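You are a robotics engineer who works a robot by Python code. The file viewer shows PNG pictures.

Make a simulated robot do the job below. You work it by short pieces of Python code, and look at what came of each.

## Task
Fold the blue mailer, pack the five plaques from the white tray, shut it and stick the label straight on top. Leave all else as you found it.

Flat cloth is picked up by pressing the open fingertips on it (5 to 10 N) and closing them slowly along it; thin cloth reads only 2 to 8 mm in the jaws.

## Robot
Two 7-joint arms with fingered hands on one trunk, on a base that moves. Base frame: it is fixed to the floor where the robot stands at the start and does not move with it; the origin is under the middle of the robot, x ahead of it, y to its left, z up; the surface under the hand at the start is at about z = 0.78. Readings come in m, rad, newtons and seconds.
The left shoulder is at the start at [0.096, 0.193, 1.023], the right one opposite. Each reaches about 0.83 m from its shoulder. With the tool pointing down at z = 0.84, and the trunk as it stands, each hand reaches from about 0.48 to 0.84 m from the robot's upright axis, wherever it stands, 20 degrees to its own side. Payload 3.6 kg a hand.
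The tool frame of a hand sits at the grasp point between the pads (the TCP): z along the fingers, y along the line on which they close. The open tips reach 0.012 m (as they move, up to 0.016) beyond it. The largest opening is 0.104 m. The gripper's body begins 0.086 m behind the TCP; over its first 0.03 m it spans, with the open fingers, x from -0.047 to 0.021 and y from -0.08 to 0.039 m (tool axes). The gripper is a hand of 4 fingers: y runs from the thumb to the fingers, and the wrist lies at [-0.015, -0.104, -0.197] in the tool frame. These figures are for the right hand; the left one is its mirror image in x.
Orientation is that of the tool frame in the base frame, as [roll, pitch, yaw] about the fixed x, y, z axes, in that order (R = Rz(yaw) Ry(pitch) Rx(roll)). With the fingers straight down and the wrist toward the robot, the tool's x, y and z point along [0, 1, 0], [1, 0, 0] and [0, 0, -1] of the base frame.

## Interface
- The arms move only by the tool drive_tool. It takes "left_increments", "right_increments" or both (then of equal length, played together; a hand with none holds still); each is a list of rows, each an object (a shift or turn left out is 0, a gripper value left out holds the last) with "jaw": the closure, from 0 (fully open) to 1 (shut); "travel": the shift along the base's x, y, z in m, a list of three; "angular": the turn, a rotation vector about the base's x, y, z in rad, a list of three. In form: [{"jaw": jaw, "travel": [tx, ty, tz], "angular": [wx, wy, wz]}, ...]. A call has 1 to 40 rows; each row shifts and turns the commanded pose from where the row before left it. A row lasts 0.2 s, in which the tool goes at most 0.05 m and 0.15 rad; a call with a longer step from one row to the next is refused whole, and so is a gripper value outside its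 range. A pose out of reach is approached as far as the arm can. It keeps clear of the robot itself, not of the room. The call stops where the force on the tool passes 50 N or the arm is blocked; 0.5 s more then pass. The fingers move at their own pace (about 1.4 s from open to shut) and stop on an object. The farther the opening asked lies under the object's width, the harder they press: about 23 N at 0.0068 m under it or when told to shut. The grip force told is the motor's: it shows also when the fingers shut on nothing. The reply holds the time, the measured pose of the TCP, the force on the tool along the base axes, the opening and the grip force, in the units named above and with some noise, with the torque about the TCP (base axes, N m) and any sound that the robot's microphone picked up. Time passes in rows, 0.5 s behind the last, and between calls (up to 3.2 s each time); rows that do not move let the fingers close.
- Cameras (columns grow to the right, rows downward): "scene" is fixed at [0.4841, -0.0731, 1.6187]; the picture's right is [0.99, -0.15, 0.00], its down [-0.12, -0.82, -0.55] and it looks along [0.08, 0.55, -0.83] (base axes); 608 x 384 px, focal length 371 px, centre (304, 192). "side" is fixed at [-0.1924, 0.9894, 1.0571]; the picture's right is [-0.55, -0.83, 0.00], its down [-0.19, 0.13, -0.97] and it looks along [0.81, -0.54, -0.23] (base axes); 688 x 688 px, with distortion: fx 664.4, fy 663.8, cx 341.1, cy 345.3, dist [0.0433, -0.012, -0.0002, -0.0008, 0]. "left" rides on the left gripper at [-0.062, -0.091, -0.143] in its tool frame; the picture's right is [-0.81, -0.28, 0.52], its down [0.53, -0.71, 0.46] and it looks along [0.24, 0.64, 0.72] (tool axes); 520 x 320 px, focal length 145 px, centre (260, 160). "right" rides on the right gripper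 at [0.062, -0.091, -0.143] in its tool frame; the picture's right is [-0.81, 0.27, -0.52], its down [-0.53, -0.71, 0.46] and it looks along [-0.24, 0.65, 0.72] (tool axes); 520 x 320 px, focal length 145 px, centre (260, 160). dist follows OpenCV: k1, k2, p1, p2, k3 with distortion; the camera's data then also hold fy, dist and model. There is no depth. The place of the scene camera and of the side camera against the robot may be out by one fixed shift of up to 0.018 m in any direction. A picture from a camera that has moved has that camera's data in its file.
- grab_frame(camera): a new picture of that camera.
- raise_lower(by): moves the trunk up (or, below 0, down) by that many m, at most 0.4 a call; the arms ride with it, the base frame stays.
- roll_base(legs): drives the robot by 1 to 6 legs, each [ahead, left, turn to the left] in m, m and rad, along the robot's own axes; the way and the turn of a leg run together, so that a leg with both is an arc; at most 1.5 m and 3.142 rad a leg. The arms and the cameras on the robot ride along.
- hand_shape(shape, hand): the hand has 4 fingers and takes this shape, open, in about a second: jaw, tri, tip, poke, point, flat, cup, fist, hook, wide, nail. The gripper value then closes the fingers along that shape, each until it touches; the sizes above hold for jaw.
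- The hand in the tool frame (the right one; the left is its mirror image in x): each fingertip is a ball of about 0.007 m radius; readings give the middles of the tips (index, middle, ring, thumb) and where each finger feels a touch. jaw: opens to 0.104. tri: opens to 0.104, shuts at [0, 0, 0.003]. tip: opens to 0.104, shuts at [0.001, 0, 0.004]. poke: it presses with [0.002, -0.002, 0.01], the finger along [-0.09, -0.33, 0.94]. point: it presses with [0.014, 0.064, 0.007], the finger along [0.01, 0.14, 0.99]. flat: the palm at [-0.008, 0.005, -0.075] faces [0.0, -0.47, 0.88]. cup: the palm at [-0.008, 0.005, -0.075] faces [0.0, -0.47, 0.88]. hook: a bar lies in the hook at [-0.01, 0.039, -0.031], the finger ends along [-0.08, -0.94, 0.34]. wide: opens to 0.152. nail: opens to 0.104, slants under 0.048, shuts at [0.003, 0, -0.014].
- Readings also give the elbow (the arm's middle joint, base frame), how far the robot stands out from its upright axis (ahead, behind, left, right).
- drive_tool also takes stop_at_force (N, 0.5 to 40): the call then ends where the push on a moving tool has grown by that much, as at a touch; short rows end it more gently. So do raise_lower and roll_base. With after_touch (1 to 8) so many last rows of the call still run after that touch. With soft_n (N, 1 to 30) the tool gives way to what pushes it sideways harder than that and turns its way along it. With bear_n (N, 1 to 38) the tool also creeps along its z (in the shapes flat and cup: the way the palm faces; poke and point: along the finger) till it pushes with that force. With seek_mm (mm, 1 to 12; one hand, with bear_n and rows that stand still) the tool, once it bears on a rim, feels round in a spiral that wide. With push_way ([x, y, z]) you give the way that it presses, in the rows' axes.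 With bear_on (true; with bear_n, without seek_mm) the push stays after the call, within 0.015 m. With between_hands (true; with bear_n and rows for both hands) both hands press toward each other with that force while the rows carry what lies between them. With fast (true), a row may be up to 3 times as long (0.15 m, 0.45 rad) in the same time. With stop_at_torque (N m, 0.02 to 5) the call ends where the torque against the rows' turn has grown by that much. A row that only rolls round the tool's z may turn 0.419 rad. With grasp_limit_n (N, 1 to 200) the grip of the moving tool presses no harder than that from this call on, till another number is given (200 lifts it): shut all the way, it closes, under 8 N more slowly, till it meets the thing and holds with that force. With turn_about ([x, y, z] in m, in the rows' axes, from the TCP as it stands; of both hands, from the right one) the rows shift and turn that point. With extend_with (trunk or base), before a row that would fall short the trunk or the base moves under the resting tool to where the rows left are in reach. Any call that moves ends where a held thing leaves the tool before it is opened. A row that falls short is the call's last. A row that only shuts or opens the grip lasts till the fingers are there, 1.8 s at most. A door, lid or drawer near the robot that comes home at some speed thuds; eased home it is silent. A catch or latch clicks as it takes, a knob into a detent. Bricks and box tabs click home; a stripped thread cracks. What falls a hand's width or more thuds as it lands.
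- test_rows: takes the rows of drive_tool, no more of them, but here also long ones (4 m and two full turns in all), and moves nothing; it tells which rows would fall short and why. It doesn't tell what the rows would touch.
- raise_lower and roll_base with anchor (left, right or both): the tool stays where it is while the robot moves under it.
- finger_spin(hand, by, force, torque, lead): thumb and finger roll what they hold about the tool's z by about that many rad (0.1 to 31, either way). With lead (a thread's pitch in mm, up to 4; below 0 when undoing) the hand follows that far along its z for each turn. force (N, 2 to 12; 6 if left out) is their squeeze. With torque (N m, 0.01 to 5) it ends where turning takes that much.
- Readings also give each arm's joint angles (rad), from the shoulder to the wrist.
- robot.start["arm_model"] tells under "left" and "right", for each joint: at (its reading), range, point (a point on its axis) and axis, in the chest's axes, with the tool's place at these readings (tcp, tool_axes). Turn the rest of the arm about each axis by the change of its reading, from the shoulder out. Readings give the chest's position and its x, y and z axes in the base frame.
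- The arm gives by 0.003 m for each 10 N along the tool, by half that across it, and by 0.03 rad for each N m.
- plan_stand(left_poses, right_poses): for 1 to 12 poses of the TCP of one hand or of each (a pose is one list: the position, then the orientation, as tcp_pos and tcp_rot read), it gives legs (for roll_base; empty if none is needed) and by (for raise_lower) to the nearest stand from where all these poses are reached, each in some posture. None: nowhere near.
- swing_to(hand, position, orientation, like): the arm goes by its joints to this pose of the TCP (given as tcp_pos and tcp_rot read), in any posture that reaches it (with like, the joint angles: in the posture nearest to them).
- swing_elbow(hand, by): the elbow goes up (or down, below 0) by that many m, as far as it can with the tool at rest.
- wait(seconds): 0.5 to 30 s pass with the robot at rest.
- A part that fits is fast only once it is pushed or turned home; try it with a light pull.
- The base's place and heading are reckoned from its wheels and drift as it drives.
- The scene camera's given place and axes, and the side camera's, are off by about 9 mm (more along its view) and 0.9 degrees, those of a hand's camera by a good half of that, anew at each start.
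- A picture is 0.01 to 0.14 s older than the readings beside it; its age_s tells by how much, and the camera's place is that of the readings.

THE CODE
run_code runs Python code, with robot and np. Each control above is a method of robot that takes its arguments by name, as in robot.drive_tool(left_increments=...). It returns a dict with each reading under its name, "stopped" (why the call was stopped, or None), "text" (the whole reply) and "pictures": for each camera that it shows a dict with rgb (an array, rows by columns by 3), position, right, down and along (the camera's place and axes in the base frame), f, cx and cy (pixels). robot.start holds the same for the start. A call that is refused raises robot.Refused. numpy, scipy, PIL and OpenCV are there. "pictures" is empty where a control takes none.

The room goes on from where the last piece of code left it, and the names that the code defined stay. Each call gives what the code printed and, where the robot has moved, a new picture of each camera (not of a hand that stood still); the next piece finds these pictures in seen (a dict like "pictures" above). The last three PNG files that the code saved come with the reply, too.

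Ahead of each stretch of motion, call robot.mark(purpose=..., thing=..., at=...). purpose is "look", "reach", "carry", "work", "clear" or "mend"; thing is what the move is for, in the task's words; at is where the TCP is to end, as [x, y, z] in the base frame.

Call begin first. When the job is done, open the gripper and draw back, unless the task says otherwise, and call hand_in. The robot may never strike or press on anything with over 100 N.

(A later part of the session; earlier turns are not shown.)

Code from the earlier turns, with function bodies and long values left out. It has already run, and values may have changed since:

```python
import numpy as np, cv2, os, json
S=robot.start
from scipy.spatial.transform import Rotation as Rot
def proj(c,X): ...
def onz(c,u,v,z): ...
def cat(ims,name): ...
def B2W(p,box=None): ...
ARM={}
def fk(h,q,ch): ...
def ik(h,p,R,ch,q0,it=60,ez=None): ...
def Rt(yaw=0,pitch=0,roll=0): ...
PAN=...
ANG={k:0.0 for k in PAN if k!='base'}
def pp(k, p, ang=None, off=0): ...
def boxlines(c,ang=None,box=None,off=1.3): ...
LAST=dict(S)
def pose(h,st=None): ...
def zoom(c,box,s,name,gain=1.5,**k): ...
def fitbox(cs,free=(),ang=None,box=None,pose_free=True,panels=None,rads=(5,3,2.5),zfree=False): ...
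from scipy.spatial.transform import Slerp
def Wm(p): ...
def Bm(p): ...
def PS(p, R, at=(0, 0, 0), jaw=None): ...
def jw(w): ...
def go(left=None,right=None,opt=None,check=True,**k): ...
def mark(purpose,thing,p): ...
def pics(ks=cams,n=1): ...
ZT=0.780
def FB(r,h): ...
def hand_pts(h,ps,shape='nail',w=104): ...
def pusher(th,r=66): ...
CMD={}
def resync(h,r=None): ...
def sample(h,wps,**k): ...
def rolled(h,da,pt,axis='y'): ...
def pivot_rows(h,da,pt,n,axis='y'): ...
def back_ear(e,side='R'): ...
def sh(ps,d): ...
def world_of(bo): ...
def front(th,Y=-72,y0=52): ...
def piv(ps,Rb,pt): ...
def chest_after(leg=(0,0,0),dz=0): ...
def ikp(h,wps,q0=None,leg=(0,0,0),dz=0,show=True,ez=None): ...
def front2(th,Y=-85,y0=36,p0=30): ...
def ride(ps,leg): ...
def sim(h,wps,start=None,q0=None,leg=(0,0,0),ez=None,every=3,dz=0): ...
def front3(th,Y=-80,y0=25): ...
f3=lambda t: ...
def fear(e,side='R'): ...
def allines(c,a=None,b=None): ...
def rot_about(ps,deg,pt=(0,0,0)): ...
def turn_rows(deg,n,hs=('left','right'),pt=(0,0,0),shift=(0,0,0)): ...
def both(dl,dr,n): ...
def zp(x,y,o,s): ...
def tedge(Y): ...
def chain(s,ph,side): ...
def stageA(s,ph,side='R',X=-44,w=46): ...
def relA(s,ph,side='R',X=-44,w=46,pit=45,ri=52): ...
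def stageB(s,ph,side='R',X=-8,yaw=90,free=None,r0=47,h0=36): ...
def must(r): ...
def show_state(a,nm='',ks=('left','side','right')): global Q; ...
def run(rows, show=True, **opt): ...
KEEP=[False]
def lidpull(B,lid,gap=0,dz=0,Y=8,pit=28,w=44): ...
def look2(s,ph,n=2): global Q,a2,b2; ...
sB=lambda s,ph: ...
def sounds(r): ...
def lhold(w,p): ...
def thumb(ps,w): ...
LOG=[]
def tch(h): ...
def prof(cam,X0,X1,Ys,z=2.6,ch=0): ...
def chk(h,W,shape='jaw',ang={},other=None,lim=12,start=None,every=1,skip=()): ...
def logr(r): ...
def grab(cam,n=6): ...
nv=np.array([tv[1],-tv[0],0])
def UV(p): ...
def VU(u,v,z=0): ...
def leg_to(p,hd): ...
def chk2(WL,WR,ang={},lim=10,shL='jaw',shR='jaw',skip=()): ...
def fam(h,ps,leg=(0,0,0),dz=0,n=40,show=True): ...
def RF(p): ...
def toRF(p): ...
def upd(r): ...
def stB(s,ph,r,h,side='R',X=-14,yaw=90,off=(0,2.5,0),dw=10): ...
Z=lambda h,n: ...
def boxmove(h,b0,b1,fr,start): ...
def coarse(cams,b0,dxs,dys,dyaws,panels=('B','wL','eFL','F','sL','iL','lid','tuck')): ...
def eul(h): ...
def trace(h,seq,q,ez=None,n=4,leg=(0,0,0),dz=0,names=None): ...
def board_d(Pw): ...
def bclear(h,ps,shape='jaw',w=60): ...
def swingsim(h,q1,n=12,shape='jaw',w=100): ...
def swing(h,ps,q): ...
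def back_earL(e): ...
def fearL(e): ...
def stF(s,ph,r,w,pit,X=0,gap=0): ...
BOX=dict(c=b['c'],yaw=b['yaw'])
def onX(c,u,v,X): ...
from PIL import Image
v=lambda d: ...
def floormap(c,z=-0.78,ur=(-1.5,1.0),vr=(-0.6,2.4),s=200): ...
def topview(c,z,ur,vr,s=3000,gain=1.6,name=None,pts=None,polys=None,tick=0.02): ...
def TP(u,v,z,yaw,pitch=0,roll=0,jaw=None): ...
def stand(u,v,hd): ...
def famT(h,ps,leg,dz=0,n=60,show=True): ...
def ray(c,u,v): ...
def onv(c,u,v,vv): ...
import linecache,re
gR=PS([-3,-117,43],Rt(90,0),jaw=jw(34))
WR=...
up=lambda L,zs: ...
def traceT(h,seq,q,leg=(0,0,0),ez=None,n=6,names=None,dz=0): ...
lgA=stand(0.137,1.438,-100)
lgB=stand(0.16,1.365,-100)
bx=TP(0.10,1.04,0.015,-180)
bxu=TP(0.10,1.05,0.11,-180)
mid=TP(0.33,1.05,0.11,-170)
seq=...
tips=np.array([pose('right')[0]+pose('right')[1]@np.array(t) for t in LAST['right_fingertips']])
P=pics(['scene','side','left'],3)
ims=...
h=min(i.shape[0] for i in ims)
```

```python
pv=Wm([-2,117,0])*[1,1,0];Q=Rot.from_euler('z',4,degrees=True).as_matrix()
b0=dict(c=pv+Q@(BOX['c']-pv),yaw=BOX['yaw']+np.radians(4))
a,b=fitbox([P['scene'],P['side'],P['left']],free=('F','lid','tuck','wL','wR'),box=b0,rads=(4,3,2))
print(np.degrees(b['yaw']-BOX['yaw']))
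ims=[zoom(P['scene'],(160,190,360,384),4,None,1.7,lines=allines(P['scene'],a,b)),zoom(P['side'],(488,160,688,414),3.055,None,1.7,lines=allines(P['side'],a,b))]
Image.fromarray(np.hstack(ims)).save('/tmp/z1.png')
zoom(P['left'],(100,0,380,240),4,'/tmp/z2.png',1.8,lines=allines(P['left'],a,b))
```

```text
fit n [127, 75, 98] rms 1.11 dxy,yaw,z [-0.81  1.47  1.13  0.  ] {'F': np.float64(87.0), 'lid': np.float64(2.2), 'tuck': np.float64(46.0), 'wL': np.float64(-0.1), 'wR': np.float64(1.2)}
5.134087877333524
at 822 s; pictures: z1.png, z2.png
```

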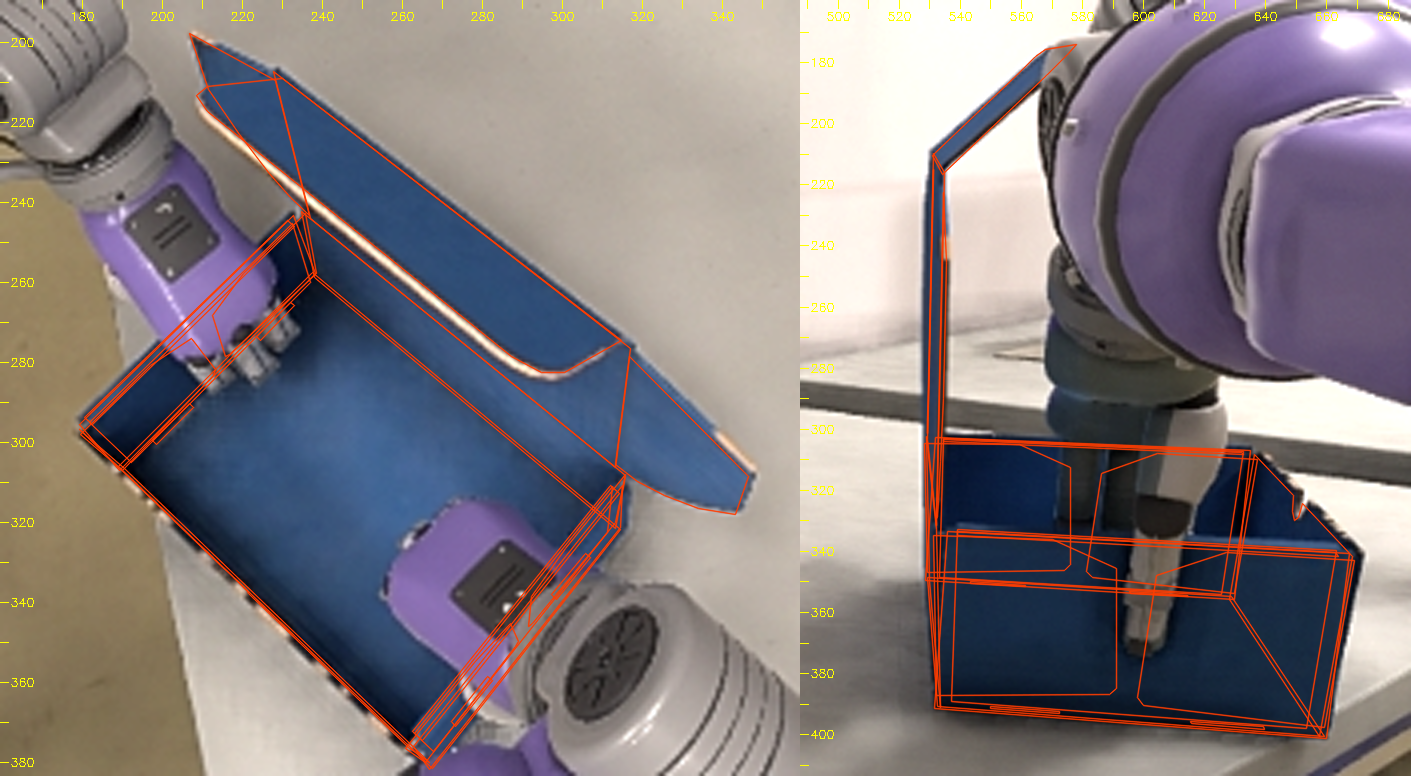

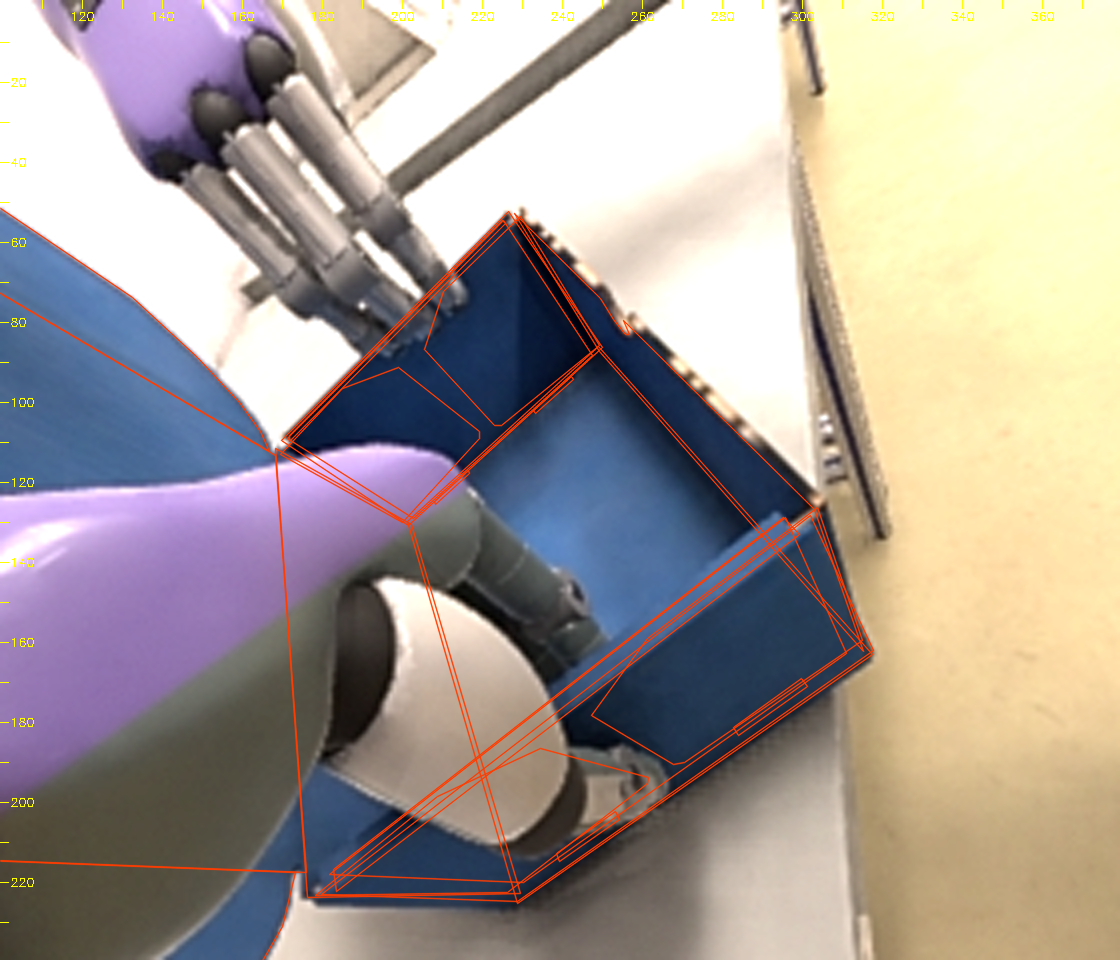

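```python
BOX.update(b);ANG.update(F=87,lid=2,tuck=46,wL=0,wR=1)
print(Bm(pose('right')[0]).round(1),eul('right'),Bm(pose('left')[0]).round(1),eul('left'))
gR=PS([-9,-116,43],Rt(88,0),jaw=jw(30))
W=[PS([-16,-117,72],Rt(87,0),jaw=jw(32)),gR]
chk('right',W,lim=5)
mark('reach','right wall of the blue mailer',gR)
r=must(go(right=W))
r=run({'right_increments':[dict(jaw=1.0)]},grasp_limit_n=15)
tch('right');tch('left')
```

```text
[ -27.9 -119.6   86.8] [85.  -1.4  0.4] [  0.  115.   43.8] [-95.3  -5.9  -0.3]
2 rows: ['every row is in reach']
  !! right off its command by [ 1.9  4.7 -0.8]
t 823.1 stopped: None
   left [ -0.  115.1  43.8] F [-1.1  0.2  1.3] w 0.0082 ff 12.1 touch [0, 1, 3] 
   right [  -7.1 -111.3   42.2] F [ 0.1 -0.8  0.2] w 0.0302 ff 0.1 touch [] 
  !! right off its command by [ 2.   4.5 -0.6]
t 825.1 stopped: None
   left [  0.1 115.2  43.7] F [0.1 0.3 1.3] w 0.0082 ff 12.0 touch [0, 1, 3] 
   right [  -7.  -111.5   42.4] F [ 0.2 -0.4  0.1] w 0.0013 ff 15.0 touch [0, 1, 2, 3] 
right tips [array([ -16.6, -109.9,   38.1]), array([   4. , -109.4,   39.7]), array([  20.7, -109.6,   42.7]), array([  -8.5, -129.3,   39.9])] touch [array([ -16.8, -115. ,   38.2]), array([   5. , -115.4,   39.2]), array([  20.5, -115.4,   41.9]), array([  -8.2, -124.4,   39.4])]
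left tips [array([ -7.5, 105.7,  39.6]), array([  9.9, 104.9,  40.8]), array([ 25.9, 104.6,  44. ]), array([  0.2, 125.2,  42. ])] touch [array([ -6.2, 110.6,  38.3]), array([  9.6, 110.9,  40.1]), None, array([  0.5, 120.6,  42.5])]
at 825 s; pictures: scene, right, side
```

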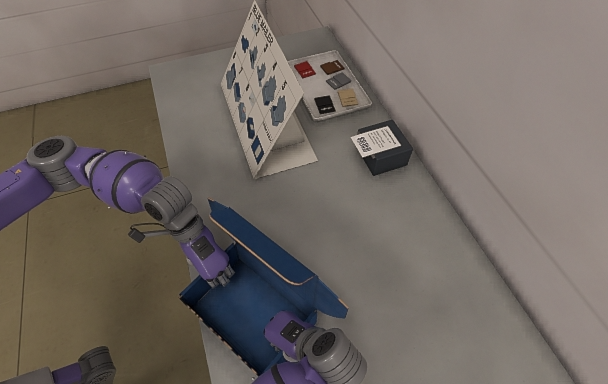

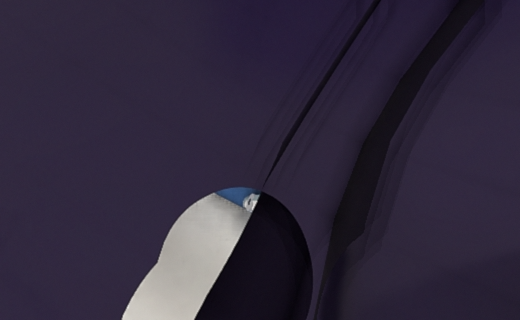

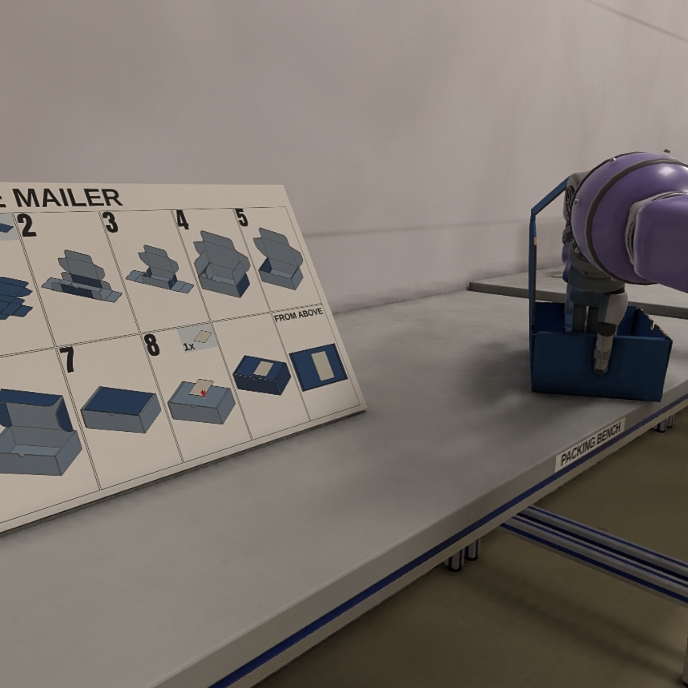

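```python
print(LAST['right_joint angles'],LAST['left_joint angles'])
resync('right');resync('left')
BOX['c']=Wm([0,-2,0])*[1,1,0]
x,y,hd=LAST['robot x, y, heading']
b1=dict(c=RF([0.47,0.033,0]),yaw=hd+np.radians(10))
fr=[(0.03,0.02),(0.15,0.12),(0.5,0.5),(1,1)]
zs=[0.018,0.038,0.048,0.05]
CL=up(boxmove('left',BOX,b1,fr,CMD['left']),zs);CR=up(boxmove('right',BOX,b1,fr,CMD['right']),zs)
# rows from one common clock so that the hands keep their distance
def carry_rows(b0,b1,zf,n,sf=None):
    s=np.linspace(0,1,n+1);e=3*s**2-2*s**3;hs=e if sf is None else sf(s);out={};PP={}
    for h in('left','right'):
        L=boxmove(h,b0,b1,[(t,t) for t in hs],CMD[h]);Pn=np.array([p+[0,0,zf(t)] for (p,R,_),t in zip(L,s)]);Rn=Rot.from_matrix(np.array([R for p,R,_ in L]))
        out[h+'_increments']=[dict(travel=(Pn[i+1]-Pn[i]).tolist(),angular=(Rn[i+1]*Rn[i].inv()).as_rotvec().tolist()) for i in range(n)];PP[h]=Pn[-1]
    return out,PP
sm=lambda t:(lambda x:3*x**2-2*x**3)(np.clip(t,0,1))
rows,PP=carry_rows(BOX,b1,lambda t:0.05*sm(t/0.45),16,lambda s:sm((s-0.12)/0.88))
t=robot.test_rows(**rows)['text'];print([l for l in t.split('\n') if 'fingertips' not in l]);assert 'every row is in reach' in t
mark('carry','blue mailer',PP['left'])
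KEEP[0]=True
r=run(rows,grasp_limit_n=15)
BOX.update(b1)
tch('right');tch('left');print(LAST['right_joint angles'],LAST['left_joint angles'],LAST['stands out'])
```

```text
[1.976, 0.489, -0.918, 0.75, -1.45, 1.831, 1.559] [2.082, 0.536, -1.377, 1.607, -1.524, 1.178, 2.855]
['every row is in reach']
t 828.9 stopped: None
   left [-42.8 282.4  93.9] F [-0.4 -5.   0. ] w 0.0072 ff 14.7 touch [0, 1, 2, 3] 
   right [-89.4  57.6  93.4] F [0.2 3.2 0.2] w 0.0013 ff 14.8 touch [0, 1, 2, 3] 
right tips [array([ -14.7, -107.5,   89.3]), array([   5. , -107.5,   90.7]), array([  19.8, -107.5,   92.9]), array([  -9.4, -127.8,   90.3])] touch [array([ -15.1, -112.3,   88.9]), array([   4.8, -112.8,   90.3]), array([  19.9, -113.8,   94.1]), array([  -8.6, -122.9,   90.5])]
left tips [array([ -5.7, 108. ,  88.7]), array([ 10.1, 108.3,  91.1]), array([ 27.2, 106.9,  94.5]), array([  1.2, 127.8,  93. ])] touch [array([ -6.2, 113.8,  88.8]), array([ 10.2, 113.3,  90.3]), array([ 24.7, 113.9,  93.2]), array([  1.5, 122.2,  93.2])]
[1.796, 0.677, -0.852, 1.792, -1.381, 1.571, 2.473] [2.066, 1.031, -1.213, 2.012, -1.269, 1.339, 2.627] [0.566, 0.291, 0.518, 0.449]
at 829 s; pictures: scene, right, left, side
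```

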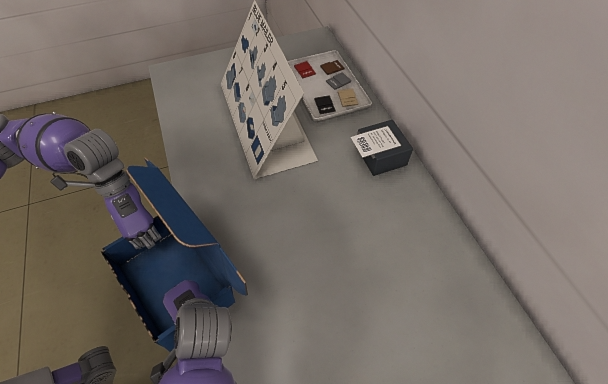

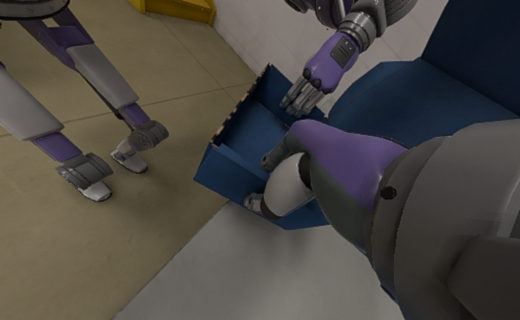

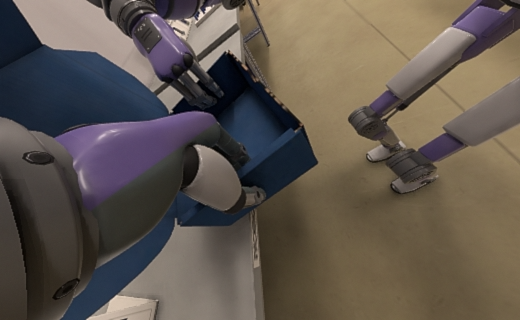

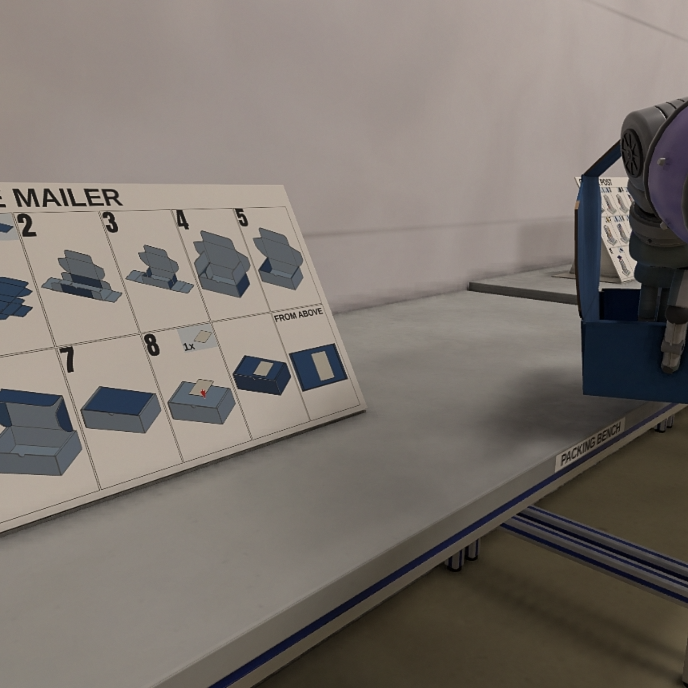

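```python
P=pics(['right','left'])
print('bin',[UV(onz(P['right'],u,v,0)).round(2) for u,v in[(143,11),(178,14),(212,26)]])
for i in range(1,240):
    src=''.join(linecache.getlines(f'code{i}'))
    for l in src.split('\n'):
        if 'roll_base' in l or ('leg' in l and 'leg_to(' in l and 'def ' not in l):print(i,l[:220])
prev=None
for l in LOG:
    if 'robot x, y, heading' in l:
        s=eval(l.split('robot x, y, heading: ')[1].split('\n')[0])
        if prev is not None and np.abs(np.subtract(s,prev)).max()>0.01:print(prev,'->',s,[x for x in l.split('\n') if x.split(':')[0] not in S and 'touch' not in x and 'joints allow' not in x])
        prev=s
print(globals().get('leg'),globals().get('LEG'))
```

```text
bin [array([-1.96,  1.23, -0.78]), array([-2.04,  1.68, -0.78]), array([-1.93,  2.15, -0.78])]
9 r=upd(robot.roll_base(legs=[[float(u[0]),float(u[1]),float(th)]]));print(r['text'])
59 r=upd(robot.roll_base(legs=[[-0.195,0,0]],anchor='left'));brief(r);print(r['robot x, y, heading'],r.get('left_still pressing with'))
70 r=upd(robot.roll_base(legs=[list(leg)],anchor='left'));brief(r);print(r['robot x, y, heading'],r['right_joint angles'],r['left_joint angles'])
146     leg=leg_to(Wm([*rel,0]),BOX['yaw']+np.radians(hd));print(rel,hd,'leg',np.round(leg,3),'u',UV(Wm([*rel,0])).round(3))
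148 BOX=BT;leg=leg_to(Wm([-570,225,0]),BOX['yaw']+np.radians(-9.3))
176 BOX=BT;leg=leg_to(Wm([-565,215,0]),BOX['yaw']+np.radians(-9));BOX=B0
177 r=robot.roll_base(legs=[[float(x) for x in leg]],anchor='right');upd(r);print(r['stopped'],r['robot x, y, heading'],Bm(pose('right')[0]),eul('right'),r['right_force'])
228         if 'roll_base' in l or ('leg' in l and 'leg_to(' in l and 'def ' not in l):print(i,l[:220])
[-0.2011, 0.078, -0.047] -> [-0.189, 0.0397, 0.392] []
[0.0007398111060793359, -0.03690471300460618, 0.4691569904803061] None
at 829 s; pictures: none, as the robot has not moved
```

```python
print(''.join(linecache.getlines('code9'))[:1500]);print('-----');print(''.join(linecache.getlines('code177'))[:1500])
print(robot.plan_stand(left_poses=[[*map(float,TP(0.59,0.74,0.012,-90)[0]),*map(float,Rot.from_matrix(TP(0.59,0.74,0.012,-90)[1]).as_euler('xyz'))]]))
```

```text
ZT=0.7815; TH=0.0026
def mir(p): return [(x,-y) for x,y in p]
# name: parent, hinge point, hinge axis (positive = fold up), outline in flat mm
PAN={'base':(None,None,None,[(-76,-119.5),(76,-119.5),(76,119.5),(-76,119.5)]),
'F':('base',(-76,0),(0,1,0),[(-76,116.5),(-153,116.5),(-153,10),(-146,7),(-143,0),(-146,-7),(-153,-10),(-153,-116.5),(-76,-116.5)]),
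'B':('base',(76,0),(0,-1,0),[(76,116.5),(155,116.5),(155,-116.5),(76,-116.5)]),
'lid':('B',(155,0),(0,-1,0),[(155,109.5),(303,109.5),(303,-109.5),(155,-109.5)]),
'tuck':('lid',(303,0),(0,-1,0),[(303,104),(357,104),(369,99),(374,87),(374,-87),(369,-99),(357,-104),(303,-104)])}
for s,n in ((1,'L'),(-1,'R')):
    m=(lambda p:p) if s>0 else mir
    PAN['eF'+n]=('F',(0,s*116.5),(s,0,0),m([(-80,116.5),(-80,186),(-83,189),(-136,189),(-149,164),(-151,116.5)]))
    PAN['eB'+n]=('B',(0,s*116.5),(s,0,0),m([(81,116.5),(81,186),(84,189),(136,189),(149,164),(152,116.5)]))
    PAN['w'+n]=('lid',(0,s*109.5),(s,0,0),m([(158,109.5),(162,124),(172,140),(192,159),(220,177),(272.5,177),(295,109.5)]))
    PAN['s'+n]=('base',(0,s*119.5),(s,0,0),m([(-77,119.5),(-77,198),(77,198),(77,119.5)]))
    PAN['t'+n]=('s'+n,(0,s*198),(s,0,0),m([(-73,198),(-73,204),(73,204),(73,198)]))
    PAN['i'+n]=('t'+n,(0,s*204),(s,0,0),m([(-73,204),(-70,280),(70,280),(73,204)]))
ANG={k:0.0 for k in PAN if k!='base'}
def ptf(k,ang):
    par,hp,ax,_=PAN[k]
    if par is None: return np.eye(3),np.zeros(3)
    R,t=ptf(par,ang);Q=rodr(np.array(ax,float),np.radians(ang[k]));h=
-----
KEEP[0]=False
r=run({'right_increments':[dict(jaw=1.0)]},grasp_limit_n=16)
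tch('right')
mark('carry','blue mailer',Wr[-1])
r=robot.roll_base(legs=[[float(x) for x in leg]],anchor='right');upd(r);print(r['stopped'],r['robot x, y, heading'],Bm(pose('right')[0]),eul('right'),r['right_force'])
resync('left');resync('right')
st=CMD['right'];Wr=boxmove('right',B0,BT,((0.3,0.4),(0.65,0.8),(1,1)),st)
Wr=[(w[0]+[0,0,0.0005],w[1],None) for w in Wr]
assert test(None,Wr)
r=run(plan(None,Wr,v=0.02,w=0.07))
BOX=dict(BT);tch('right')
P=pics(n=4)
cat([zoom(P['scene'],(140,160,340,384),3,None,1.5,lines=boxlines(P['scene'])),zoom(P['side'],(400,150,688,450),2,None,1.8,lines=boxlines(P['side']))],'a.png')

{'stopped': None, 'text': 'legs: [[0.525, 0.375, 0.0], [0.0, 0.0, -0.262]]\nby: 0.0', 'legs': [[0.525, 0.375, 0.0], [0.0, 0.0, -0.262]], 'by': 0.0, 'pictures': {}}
at 829 s; pictures: scene, side
```

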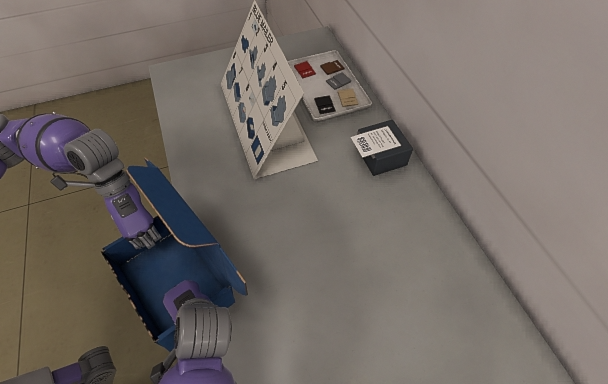

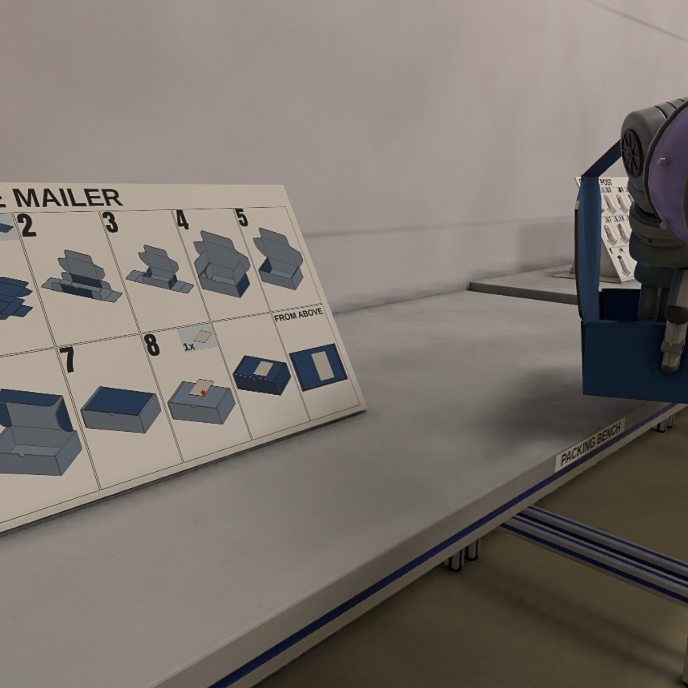

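```python
TA=np.arctan2(nv[1],nv[0])
def here():
    x,y,h=LAST['robot x, y, heading'];q=UV([x,y,0]);return np.array([q[0],q[1],np.degrees(h-TA)])
def Vm(th): return np.eye(2) if abs(th)<1e-6 else np.array([[np.sin(th),-(1-np.cos(th))],[1-np.cos(th),np.sin(th)]])/th
def r2(d): d=np.radians(d);return np.array([[np.cos(d),-np.sin(d)],[np.sin(d),np.cos(d)]])
def arcleg(a,b):
    th=np.radians(b[2]-a[2]);t=np.linalg.solve(Vm(th),r2(-a[2])@(np.array(b[:2])-a[:2]));return [float(t[0]),float(t[1]),float(th)]
def arcat(a,lg,s): return np.r_[a[:2]+r2(a[2])@Vm(lg[2]*s)@(np.array(lg[:2])*s),a[2]+np.degrees(lg[2]*s)]
def bodypts(lift=0.05):
    L=[toRF(B2W(p)+[0,0,lift]) for k in PAN for p in pp(k,PAN[k][3],ANG,0)];Rr=[0]*len(L)
    for h in('left','right'):
        pts=fk(h,np.array(LAST[h+'_joint angles']),chest_after())[2]
        for s in np.linspace(0,1,6):L.append(toRF(pts[3]+(pts[5]-pts[3])*s));Rr.append(65)
    return np.array(L),np.array(Rr)
def legcheck(a,legs,lift=0.05,n=8):
    L,Rr=bodypts(lift);a=np.array(a,float)
    for lg in legs:
        for s in np.linspace(0,1,n+1)[1:]:
            q=arcat(a,lg,s);uv=q[:2]+L[:,:2]@r2(q[2]).T;W=np.array([VU(u,v,z-ZT) for (u,v),z in zip(uv,L[:,2])])
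            du=max(-q[0],0);dv=max(q[1]-1.133,0)
            print(q.round(2),'table %.2f board %.0f umax %.2f'%(np.hypot(du,dv),(board_d(W)-Rr).min(),(uv[:,0]+Rr/1000).max()))
        a=q
a0=here();a1=np.array([-0.50,1.10,-10]);a2=np.array([0.157,1.555,-100])
legs=[arcleg(a0,a1),arcleg(a1,a2)];print(np.round(legs,3));legcheck(a0,legs)
```

```text
[[-0.011  0.957 -0.371]
 [ 0.005  0.888 -1.571]]
[-0.5   0.27  8.61] table 0.50 board 219 umax 0.10
[-0.52  0.38  5.95] table 0.52 board 218 umax 0.08
[-0.53  0.5   3.3 ] table 0.53 board 184 umax 0.07
[-0.53  0.62  0.64] table 0.53 board 184 umax 0.05
[-0.53  0.74 -2.02] table 0.53 board 187 umax 0.05
[-0.53  0.86 -4.68] table 0.53 board 187 umax 0.05
[-0.52  0.98 -7.34] table 0.52 board 182 umax 0.05
[ -0.5   1.1 -10. ] table 0.50 board 174 umax 0.06
[ -0.47   1.21 -21.25] table 0.48 board 185 umax 0.11
[ -0.42   1.31 -32.5 ] table 0.45 board 196 umax 0.16
[ -0.35   1.39 -43.75] table 0.44 board 205 umax 0.23
[ -0.27   1.46 -55.  ] table 0.42 board 193 umax 0.33
[ -0.17   1.52 -66.25] table 0.42 board 164 umax 0.42
[ -0.06   1.55 -77.5 ] table 0.42 board 133 umax 0.50
[  0.05   1.56 -88.75] table 0.43 board 100 umax 0.57
[   0.16    1.56 -100.  ] table 0.42 board 65 umax 0.62
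at 829 s; pictures: none, as the robot has not moved
```

```python
def drive(legs,carry=False,**k):
    b={'c':toRF(BOX['c']),'yaw':BOX['yaw']-LAST['robot x, y, heading'][2]}
    r=robot.roll_base(legs=legs,**k)
    for q in [q for q in LAST if 'mean force' in q or 'touch' in q or 'still pressing' in q]:del LAST[q]
    upd(r)
    if carry:BOX.update(c=RF(b['c']),yaw=b['yaw']+LAST['robot x, y, heading'][2])
    resync('left');resync('right')
    print('t',r['time_s'],r['stopped'],here().round(3),[l for l in r['text'].split('\n') if l.split(':')[0] not in S and 'touch' not in l and 'joints allow' not in l])
    for h in('left','right'):print('  ',h,Bm(pose(h)[0]).round(1),'F',FB(r,h).round(1),'w',r[h+'_gripper_width'],'ff',r[h+'_finger_force'])
    return r
mark('carry','blue mailer',VU(0.22,1.04,0.045))
r=drive([legs[0]],carry=True)
```

```text
t 837.8 None [-0.519  1.124 -9.469] []
   left [  1.7 119.   93.2] F [ 0.4 -2.9 -0.5] w 0.0078 ff 15.3
   right [  -4.9 -110.2   93.2] F [ 0.6  3.7 -1.1] w 0.0016 ff 15.3
at 838 s; pictures: scene, right, left, side
```

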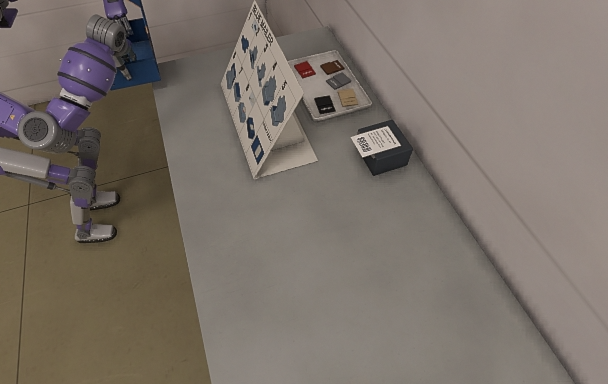

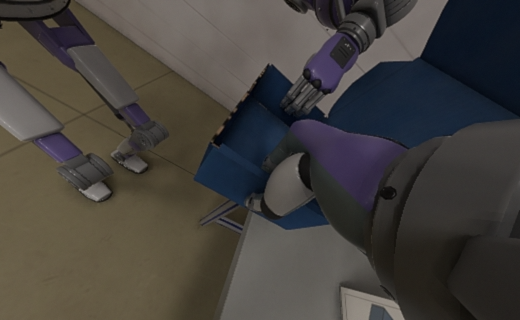

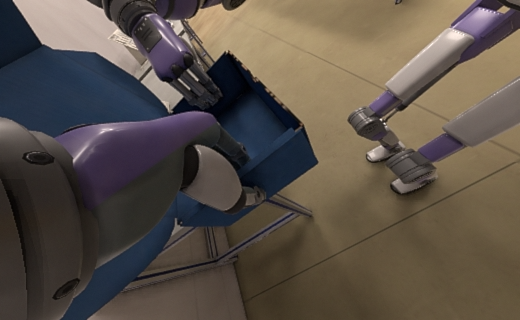

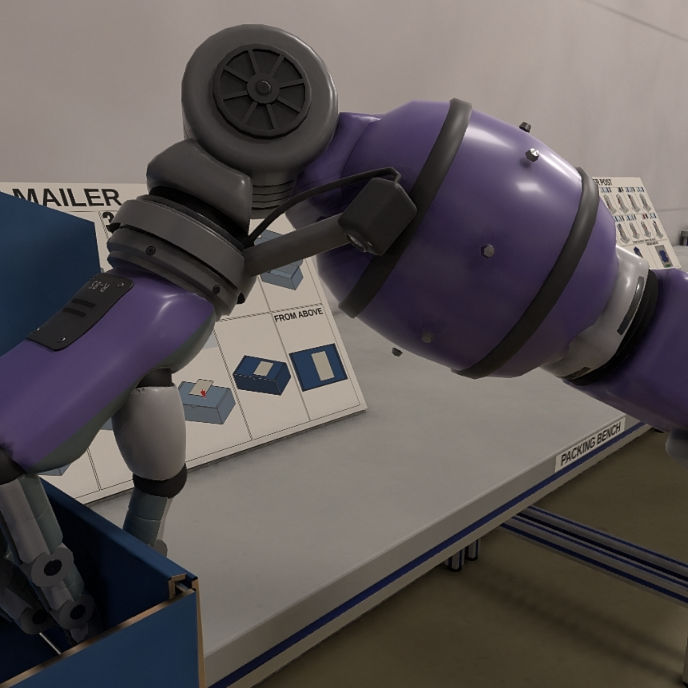

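```python
P=pics(n=2)
bl=dict(c=BOX['c']+[0,0,0.05],yaw=BOX['yaw'])
tips=np.array([pose(h)[0]+pose(h)[1]@np.array(t) for h in('left','right') for t in LAST[h+'_fingertips']])
def armpts(h): return fk(h,np.array(LAST[h+'_joint angles']),chest_after())[2]
ap=np.vstack([tips,armpts('right')[[3,5]],P['right']['position']])
zoom(P['side'],(0,0,688,688),1.6,'/tmp/z1.png',1.6,lines=boxlines(P['side'],None,bl),pts=proj(P['side'],ap),tick=0)
zoom(P['scene'],(60,0,220,140),6,'/tmp/z2.png',1.6,lines=boxlines(P['scene'],None,bl),pts=proj(P['scene'],ap))
TBL=[np.array([VU(0,v) for v in np.linspace(0.3,1.133,9)]+[VU(u,1.133) for u in np.linspace(0,0.69,9)]),np.array([VU(0.216,0.515),VU(0.216,0.94),VU(0.363,0.94,0.265),VU(0.41,0.94)])]
cat([zoom(P[k],(0,0,520,320),2,None,1.6,lines=[proj(P[k],L) for L in TBL],tick=0) for k in('right',)],'/tmp/z3.png')
```

```text
at 838 s; pictures: z1.png, z2.png, z3.png
```

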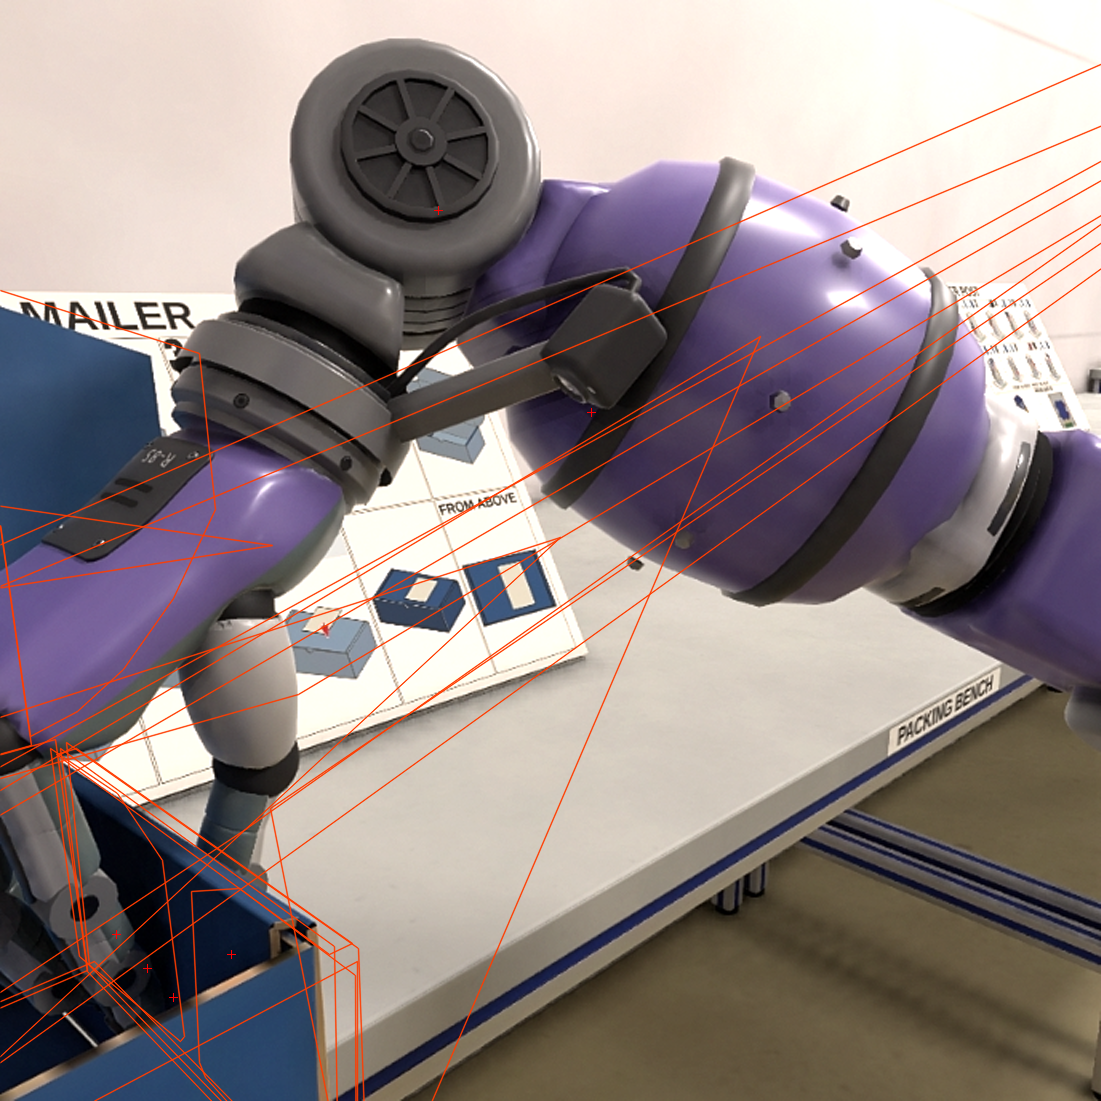

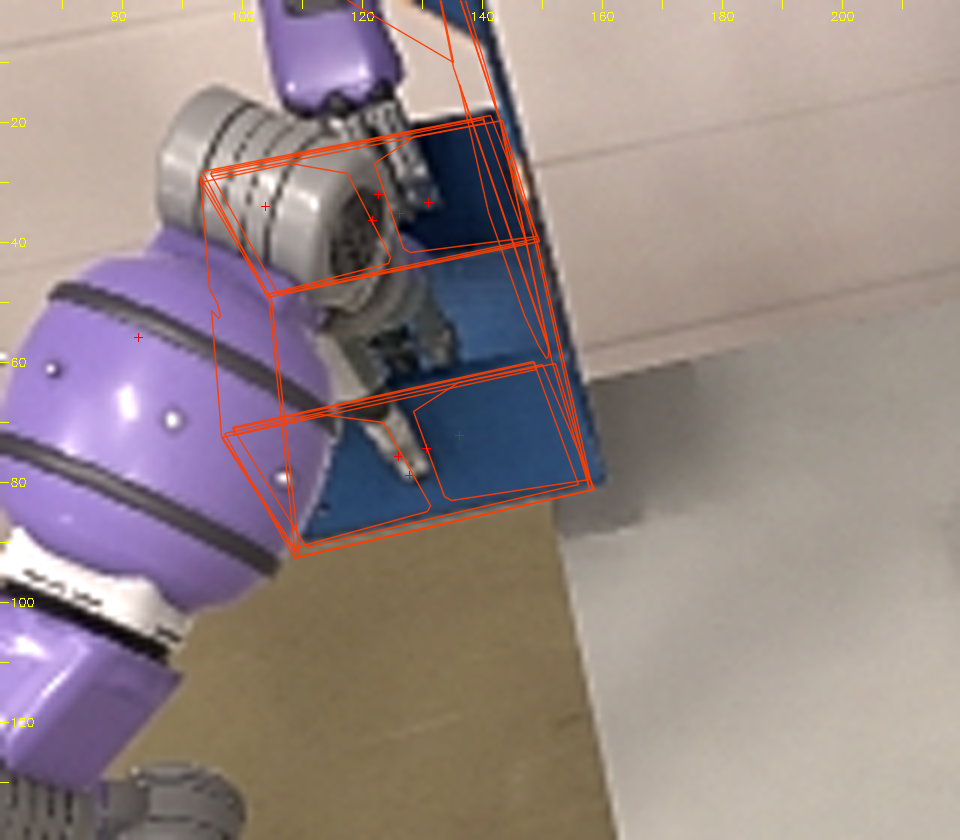

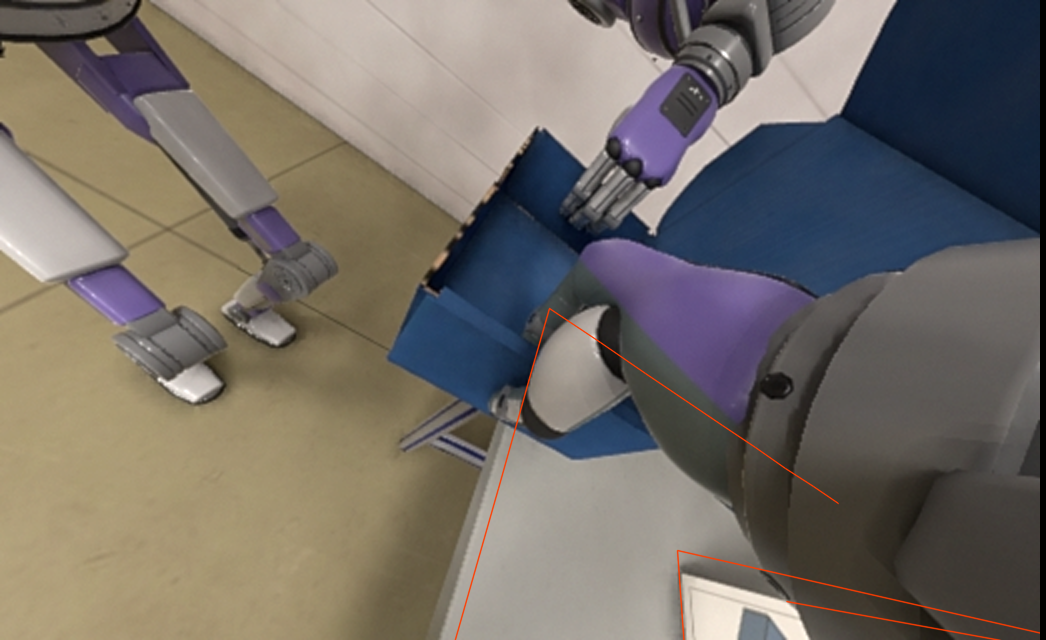

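```python
a0=here();lg=arcleg(a0,np.array([0.14,1.535,-100]));print(lg);legcheck(a0,[lg],n=5)
mark('carry','blue mailer',VU(0.22,1.05,0.095))
r=drive([lg],carry=True)
```

```text
[0.05000860914337149, 0.8625123295976365, -1.5800650642732865]
[ -0.46   1.28 -27.58] table 0.48 board 202 umax 0.13
[ -0.34   1.42 -45.68] table 0.45 board 214 umax 0.24
[ -0.2    1.51 -63.79] table 0.42 board 172 umax 0.39
[ -0.03   1.55 -81.89] table 0.42 board 112 umax 0.52
[   0.14    1.54 -100.  ] table 0.40 board 53 umax 0.60
  NEW KEYS {'cut short': 'leg 1'}
t 846.1 None [  0.159   1.575 -96.73 ] ['cut short: leg 1']
   left [  2.2 114.1  94.3] F [-0.2 -3.7  0.4] w 0.0081 ff 15.5
   right [  -6.  -113.7   93.1] F [ 0.3  3.1 -0.4] w 0.0003 ff 14.7
at 846 s; pictures: scene, right, left, side
```

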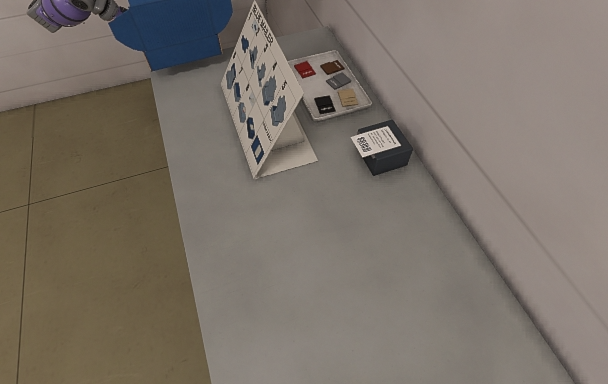

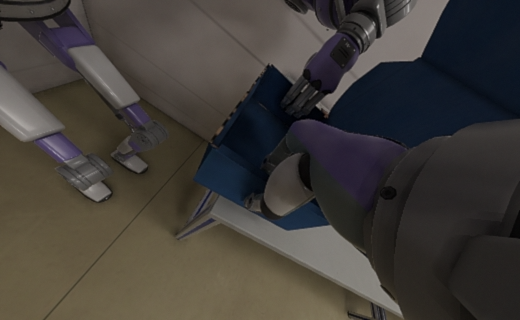

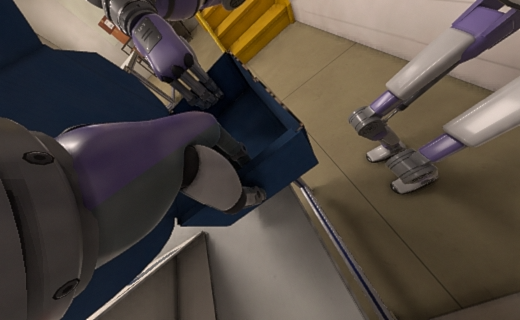

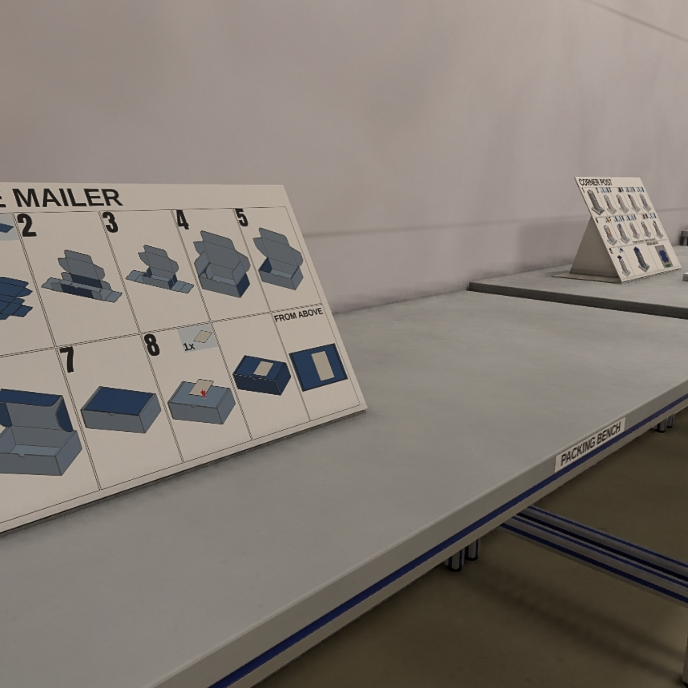

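```python
print(LOG[-1])
P=pics(n=4)
bl=dict(c=BOX['c']+[0,0,0.05],yaw=BOX['yaw'])
def tbl(): return [np.array([VU(0,v) for v in np.linspace(0.3,1.133,9)]+[VU(u,1.133) for u in np.linspace(0,0.69,9)]),np.array([VU(0.216,0.515),VU(0.216,0.94),VU(0.363,0.94,0.265),VU(0.41,0.94)])]
zoom(P['left'],(130,160,400,320),4.5,'/tmp/z1.png',2.2,lines=[proj(P['left'],L) for L in tbl()])
zoom(P['right'],(160,170,420,320),4.5,'/tmp/z2.png',2.2,lines=[proj(P['right'],L) for L in tbl()])
zoom(P['scene'],(100,0,280,110),6,'/tmp/z3.png',1.6,lines=boxlines(P['scene'],None,bl)+[proj(P['scene'],L) for L in tbl()])
```

```text
time_s: 846.1
left_tcp_pos: [0.3405, 1.1224, 0.8743]
left_tcp_rot: [-3.042, 0.003, -1.414]
left_force: [-3.6, -0.7, 0.4]
left_moment: [-0.02, 0.02, 0.01]
left_gripper_width: 0.0081
left_finger_force: 15.5
left_shape: jaw
left_fingertips: [[-0.0053, 0.0097, 0.0029], [0.0105, 0.0085, 0.0027], [0.0279, 0.0091, -0.0016], [-0.0003, -0.0095, 0.0036]]
left_touch: [[-0.0068, 0.0058, 0.0045], [0.01, 0.0051, 0.0024], [0.0256, 0.0022, -0.0001], [0.0, -0.0055, 0.0014]]
left_joint angles: [2.066, 1.031, -1.213, 2.011, -1.267, 1.339, 2.627]
left_elbow: [0.6288, 1.3162, 1.0104]
right_tcp_pos: [0.1178, 1.0735, 0.8731]
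right_tcp_rot: [3.139, 0.0, 1.792]
right_force: [3.1, 0.5, -0.4]
right_moment: [0.02, -0.02, 0.0]
right_gripper_width: 0.0003
right_finger_force: 14.7
right_shape: jaw
right_fingertips: [[0.0059, 0.0008, 0.0047], [-0.0095, 0.0013, 0.0029], [-0.0275, 0.003, 0.0005], [-0.0001, -0.0175, 0.0029]]
right_touch: [[0.0064, -0.0033, 0.0041], [-0.0091, -0.0023, 0.0034], [-0.028, -0.0017, 0.0011], [-0.0004, -0.0119, 0.0031]]
right_joint angles: [1.794, 0.675, -0.85, 1.794, -1.379, 1.571, 2.473]
right_elbow: [-0.1818, 1.1974, 0.9397]
trunk travel left (down, up): [-0.254, 0.282]
robot x, y, heading: [0.16, 1.5621, -1.493]
stands out: [0.566, 0.291, 0.518, 0.449]
chest position: [0.167, 1.4825, 1.0386]
chest axes: [[0.0605, -0.8009, -0.5958], [0.9972, 0.0751, 0.0003], [0.0445, -0.5941, 0.8031]]
stops so far: 1, the hardest at 56 N
cut short: leg 1
at 846 s; pictures: z1.png, z2.png, z3.png
```

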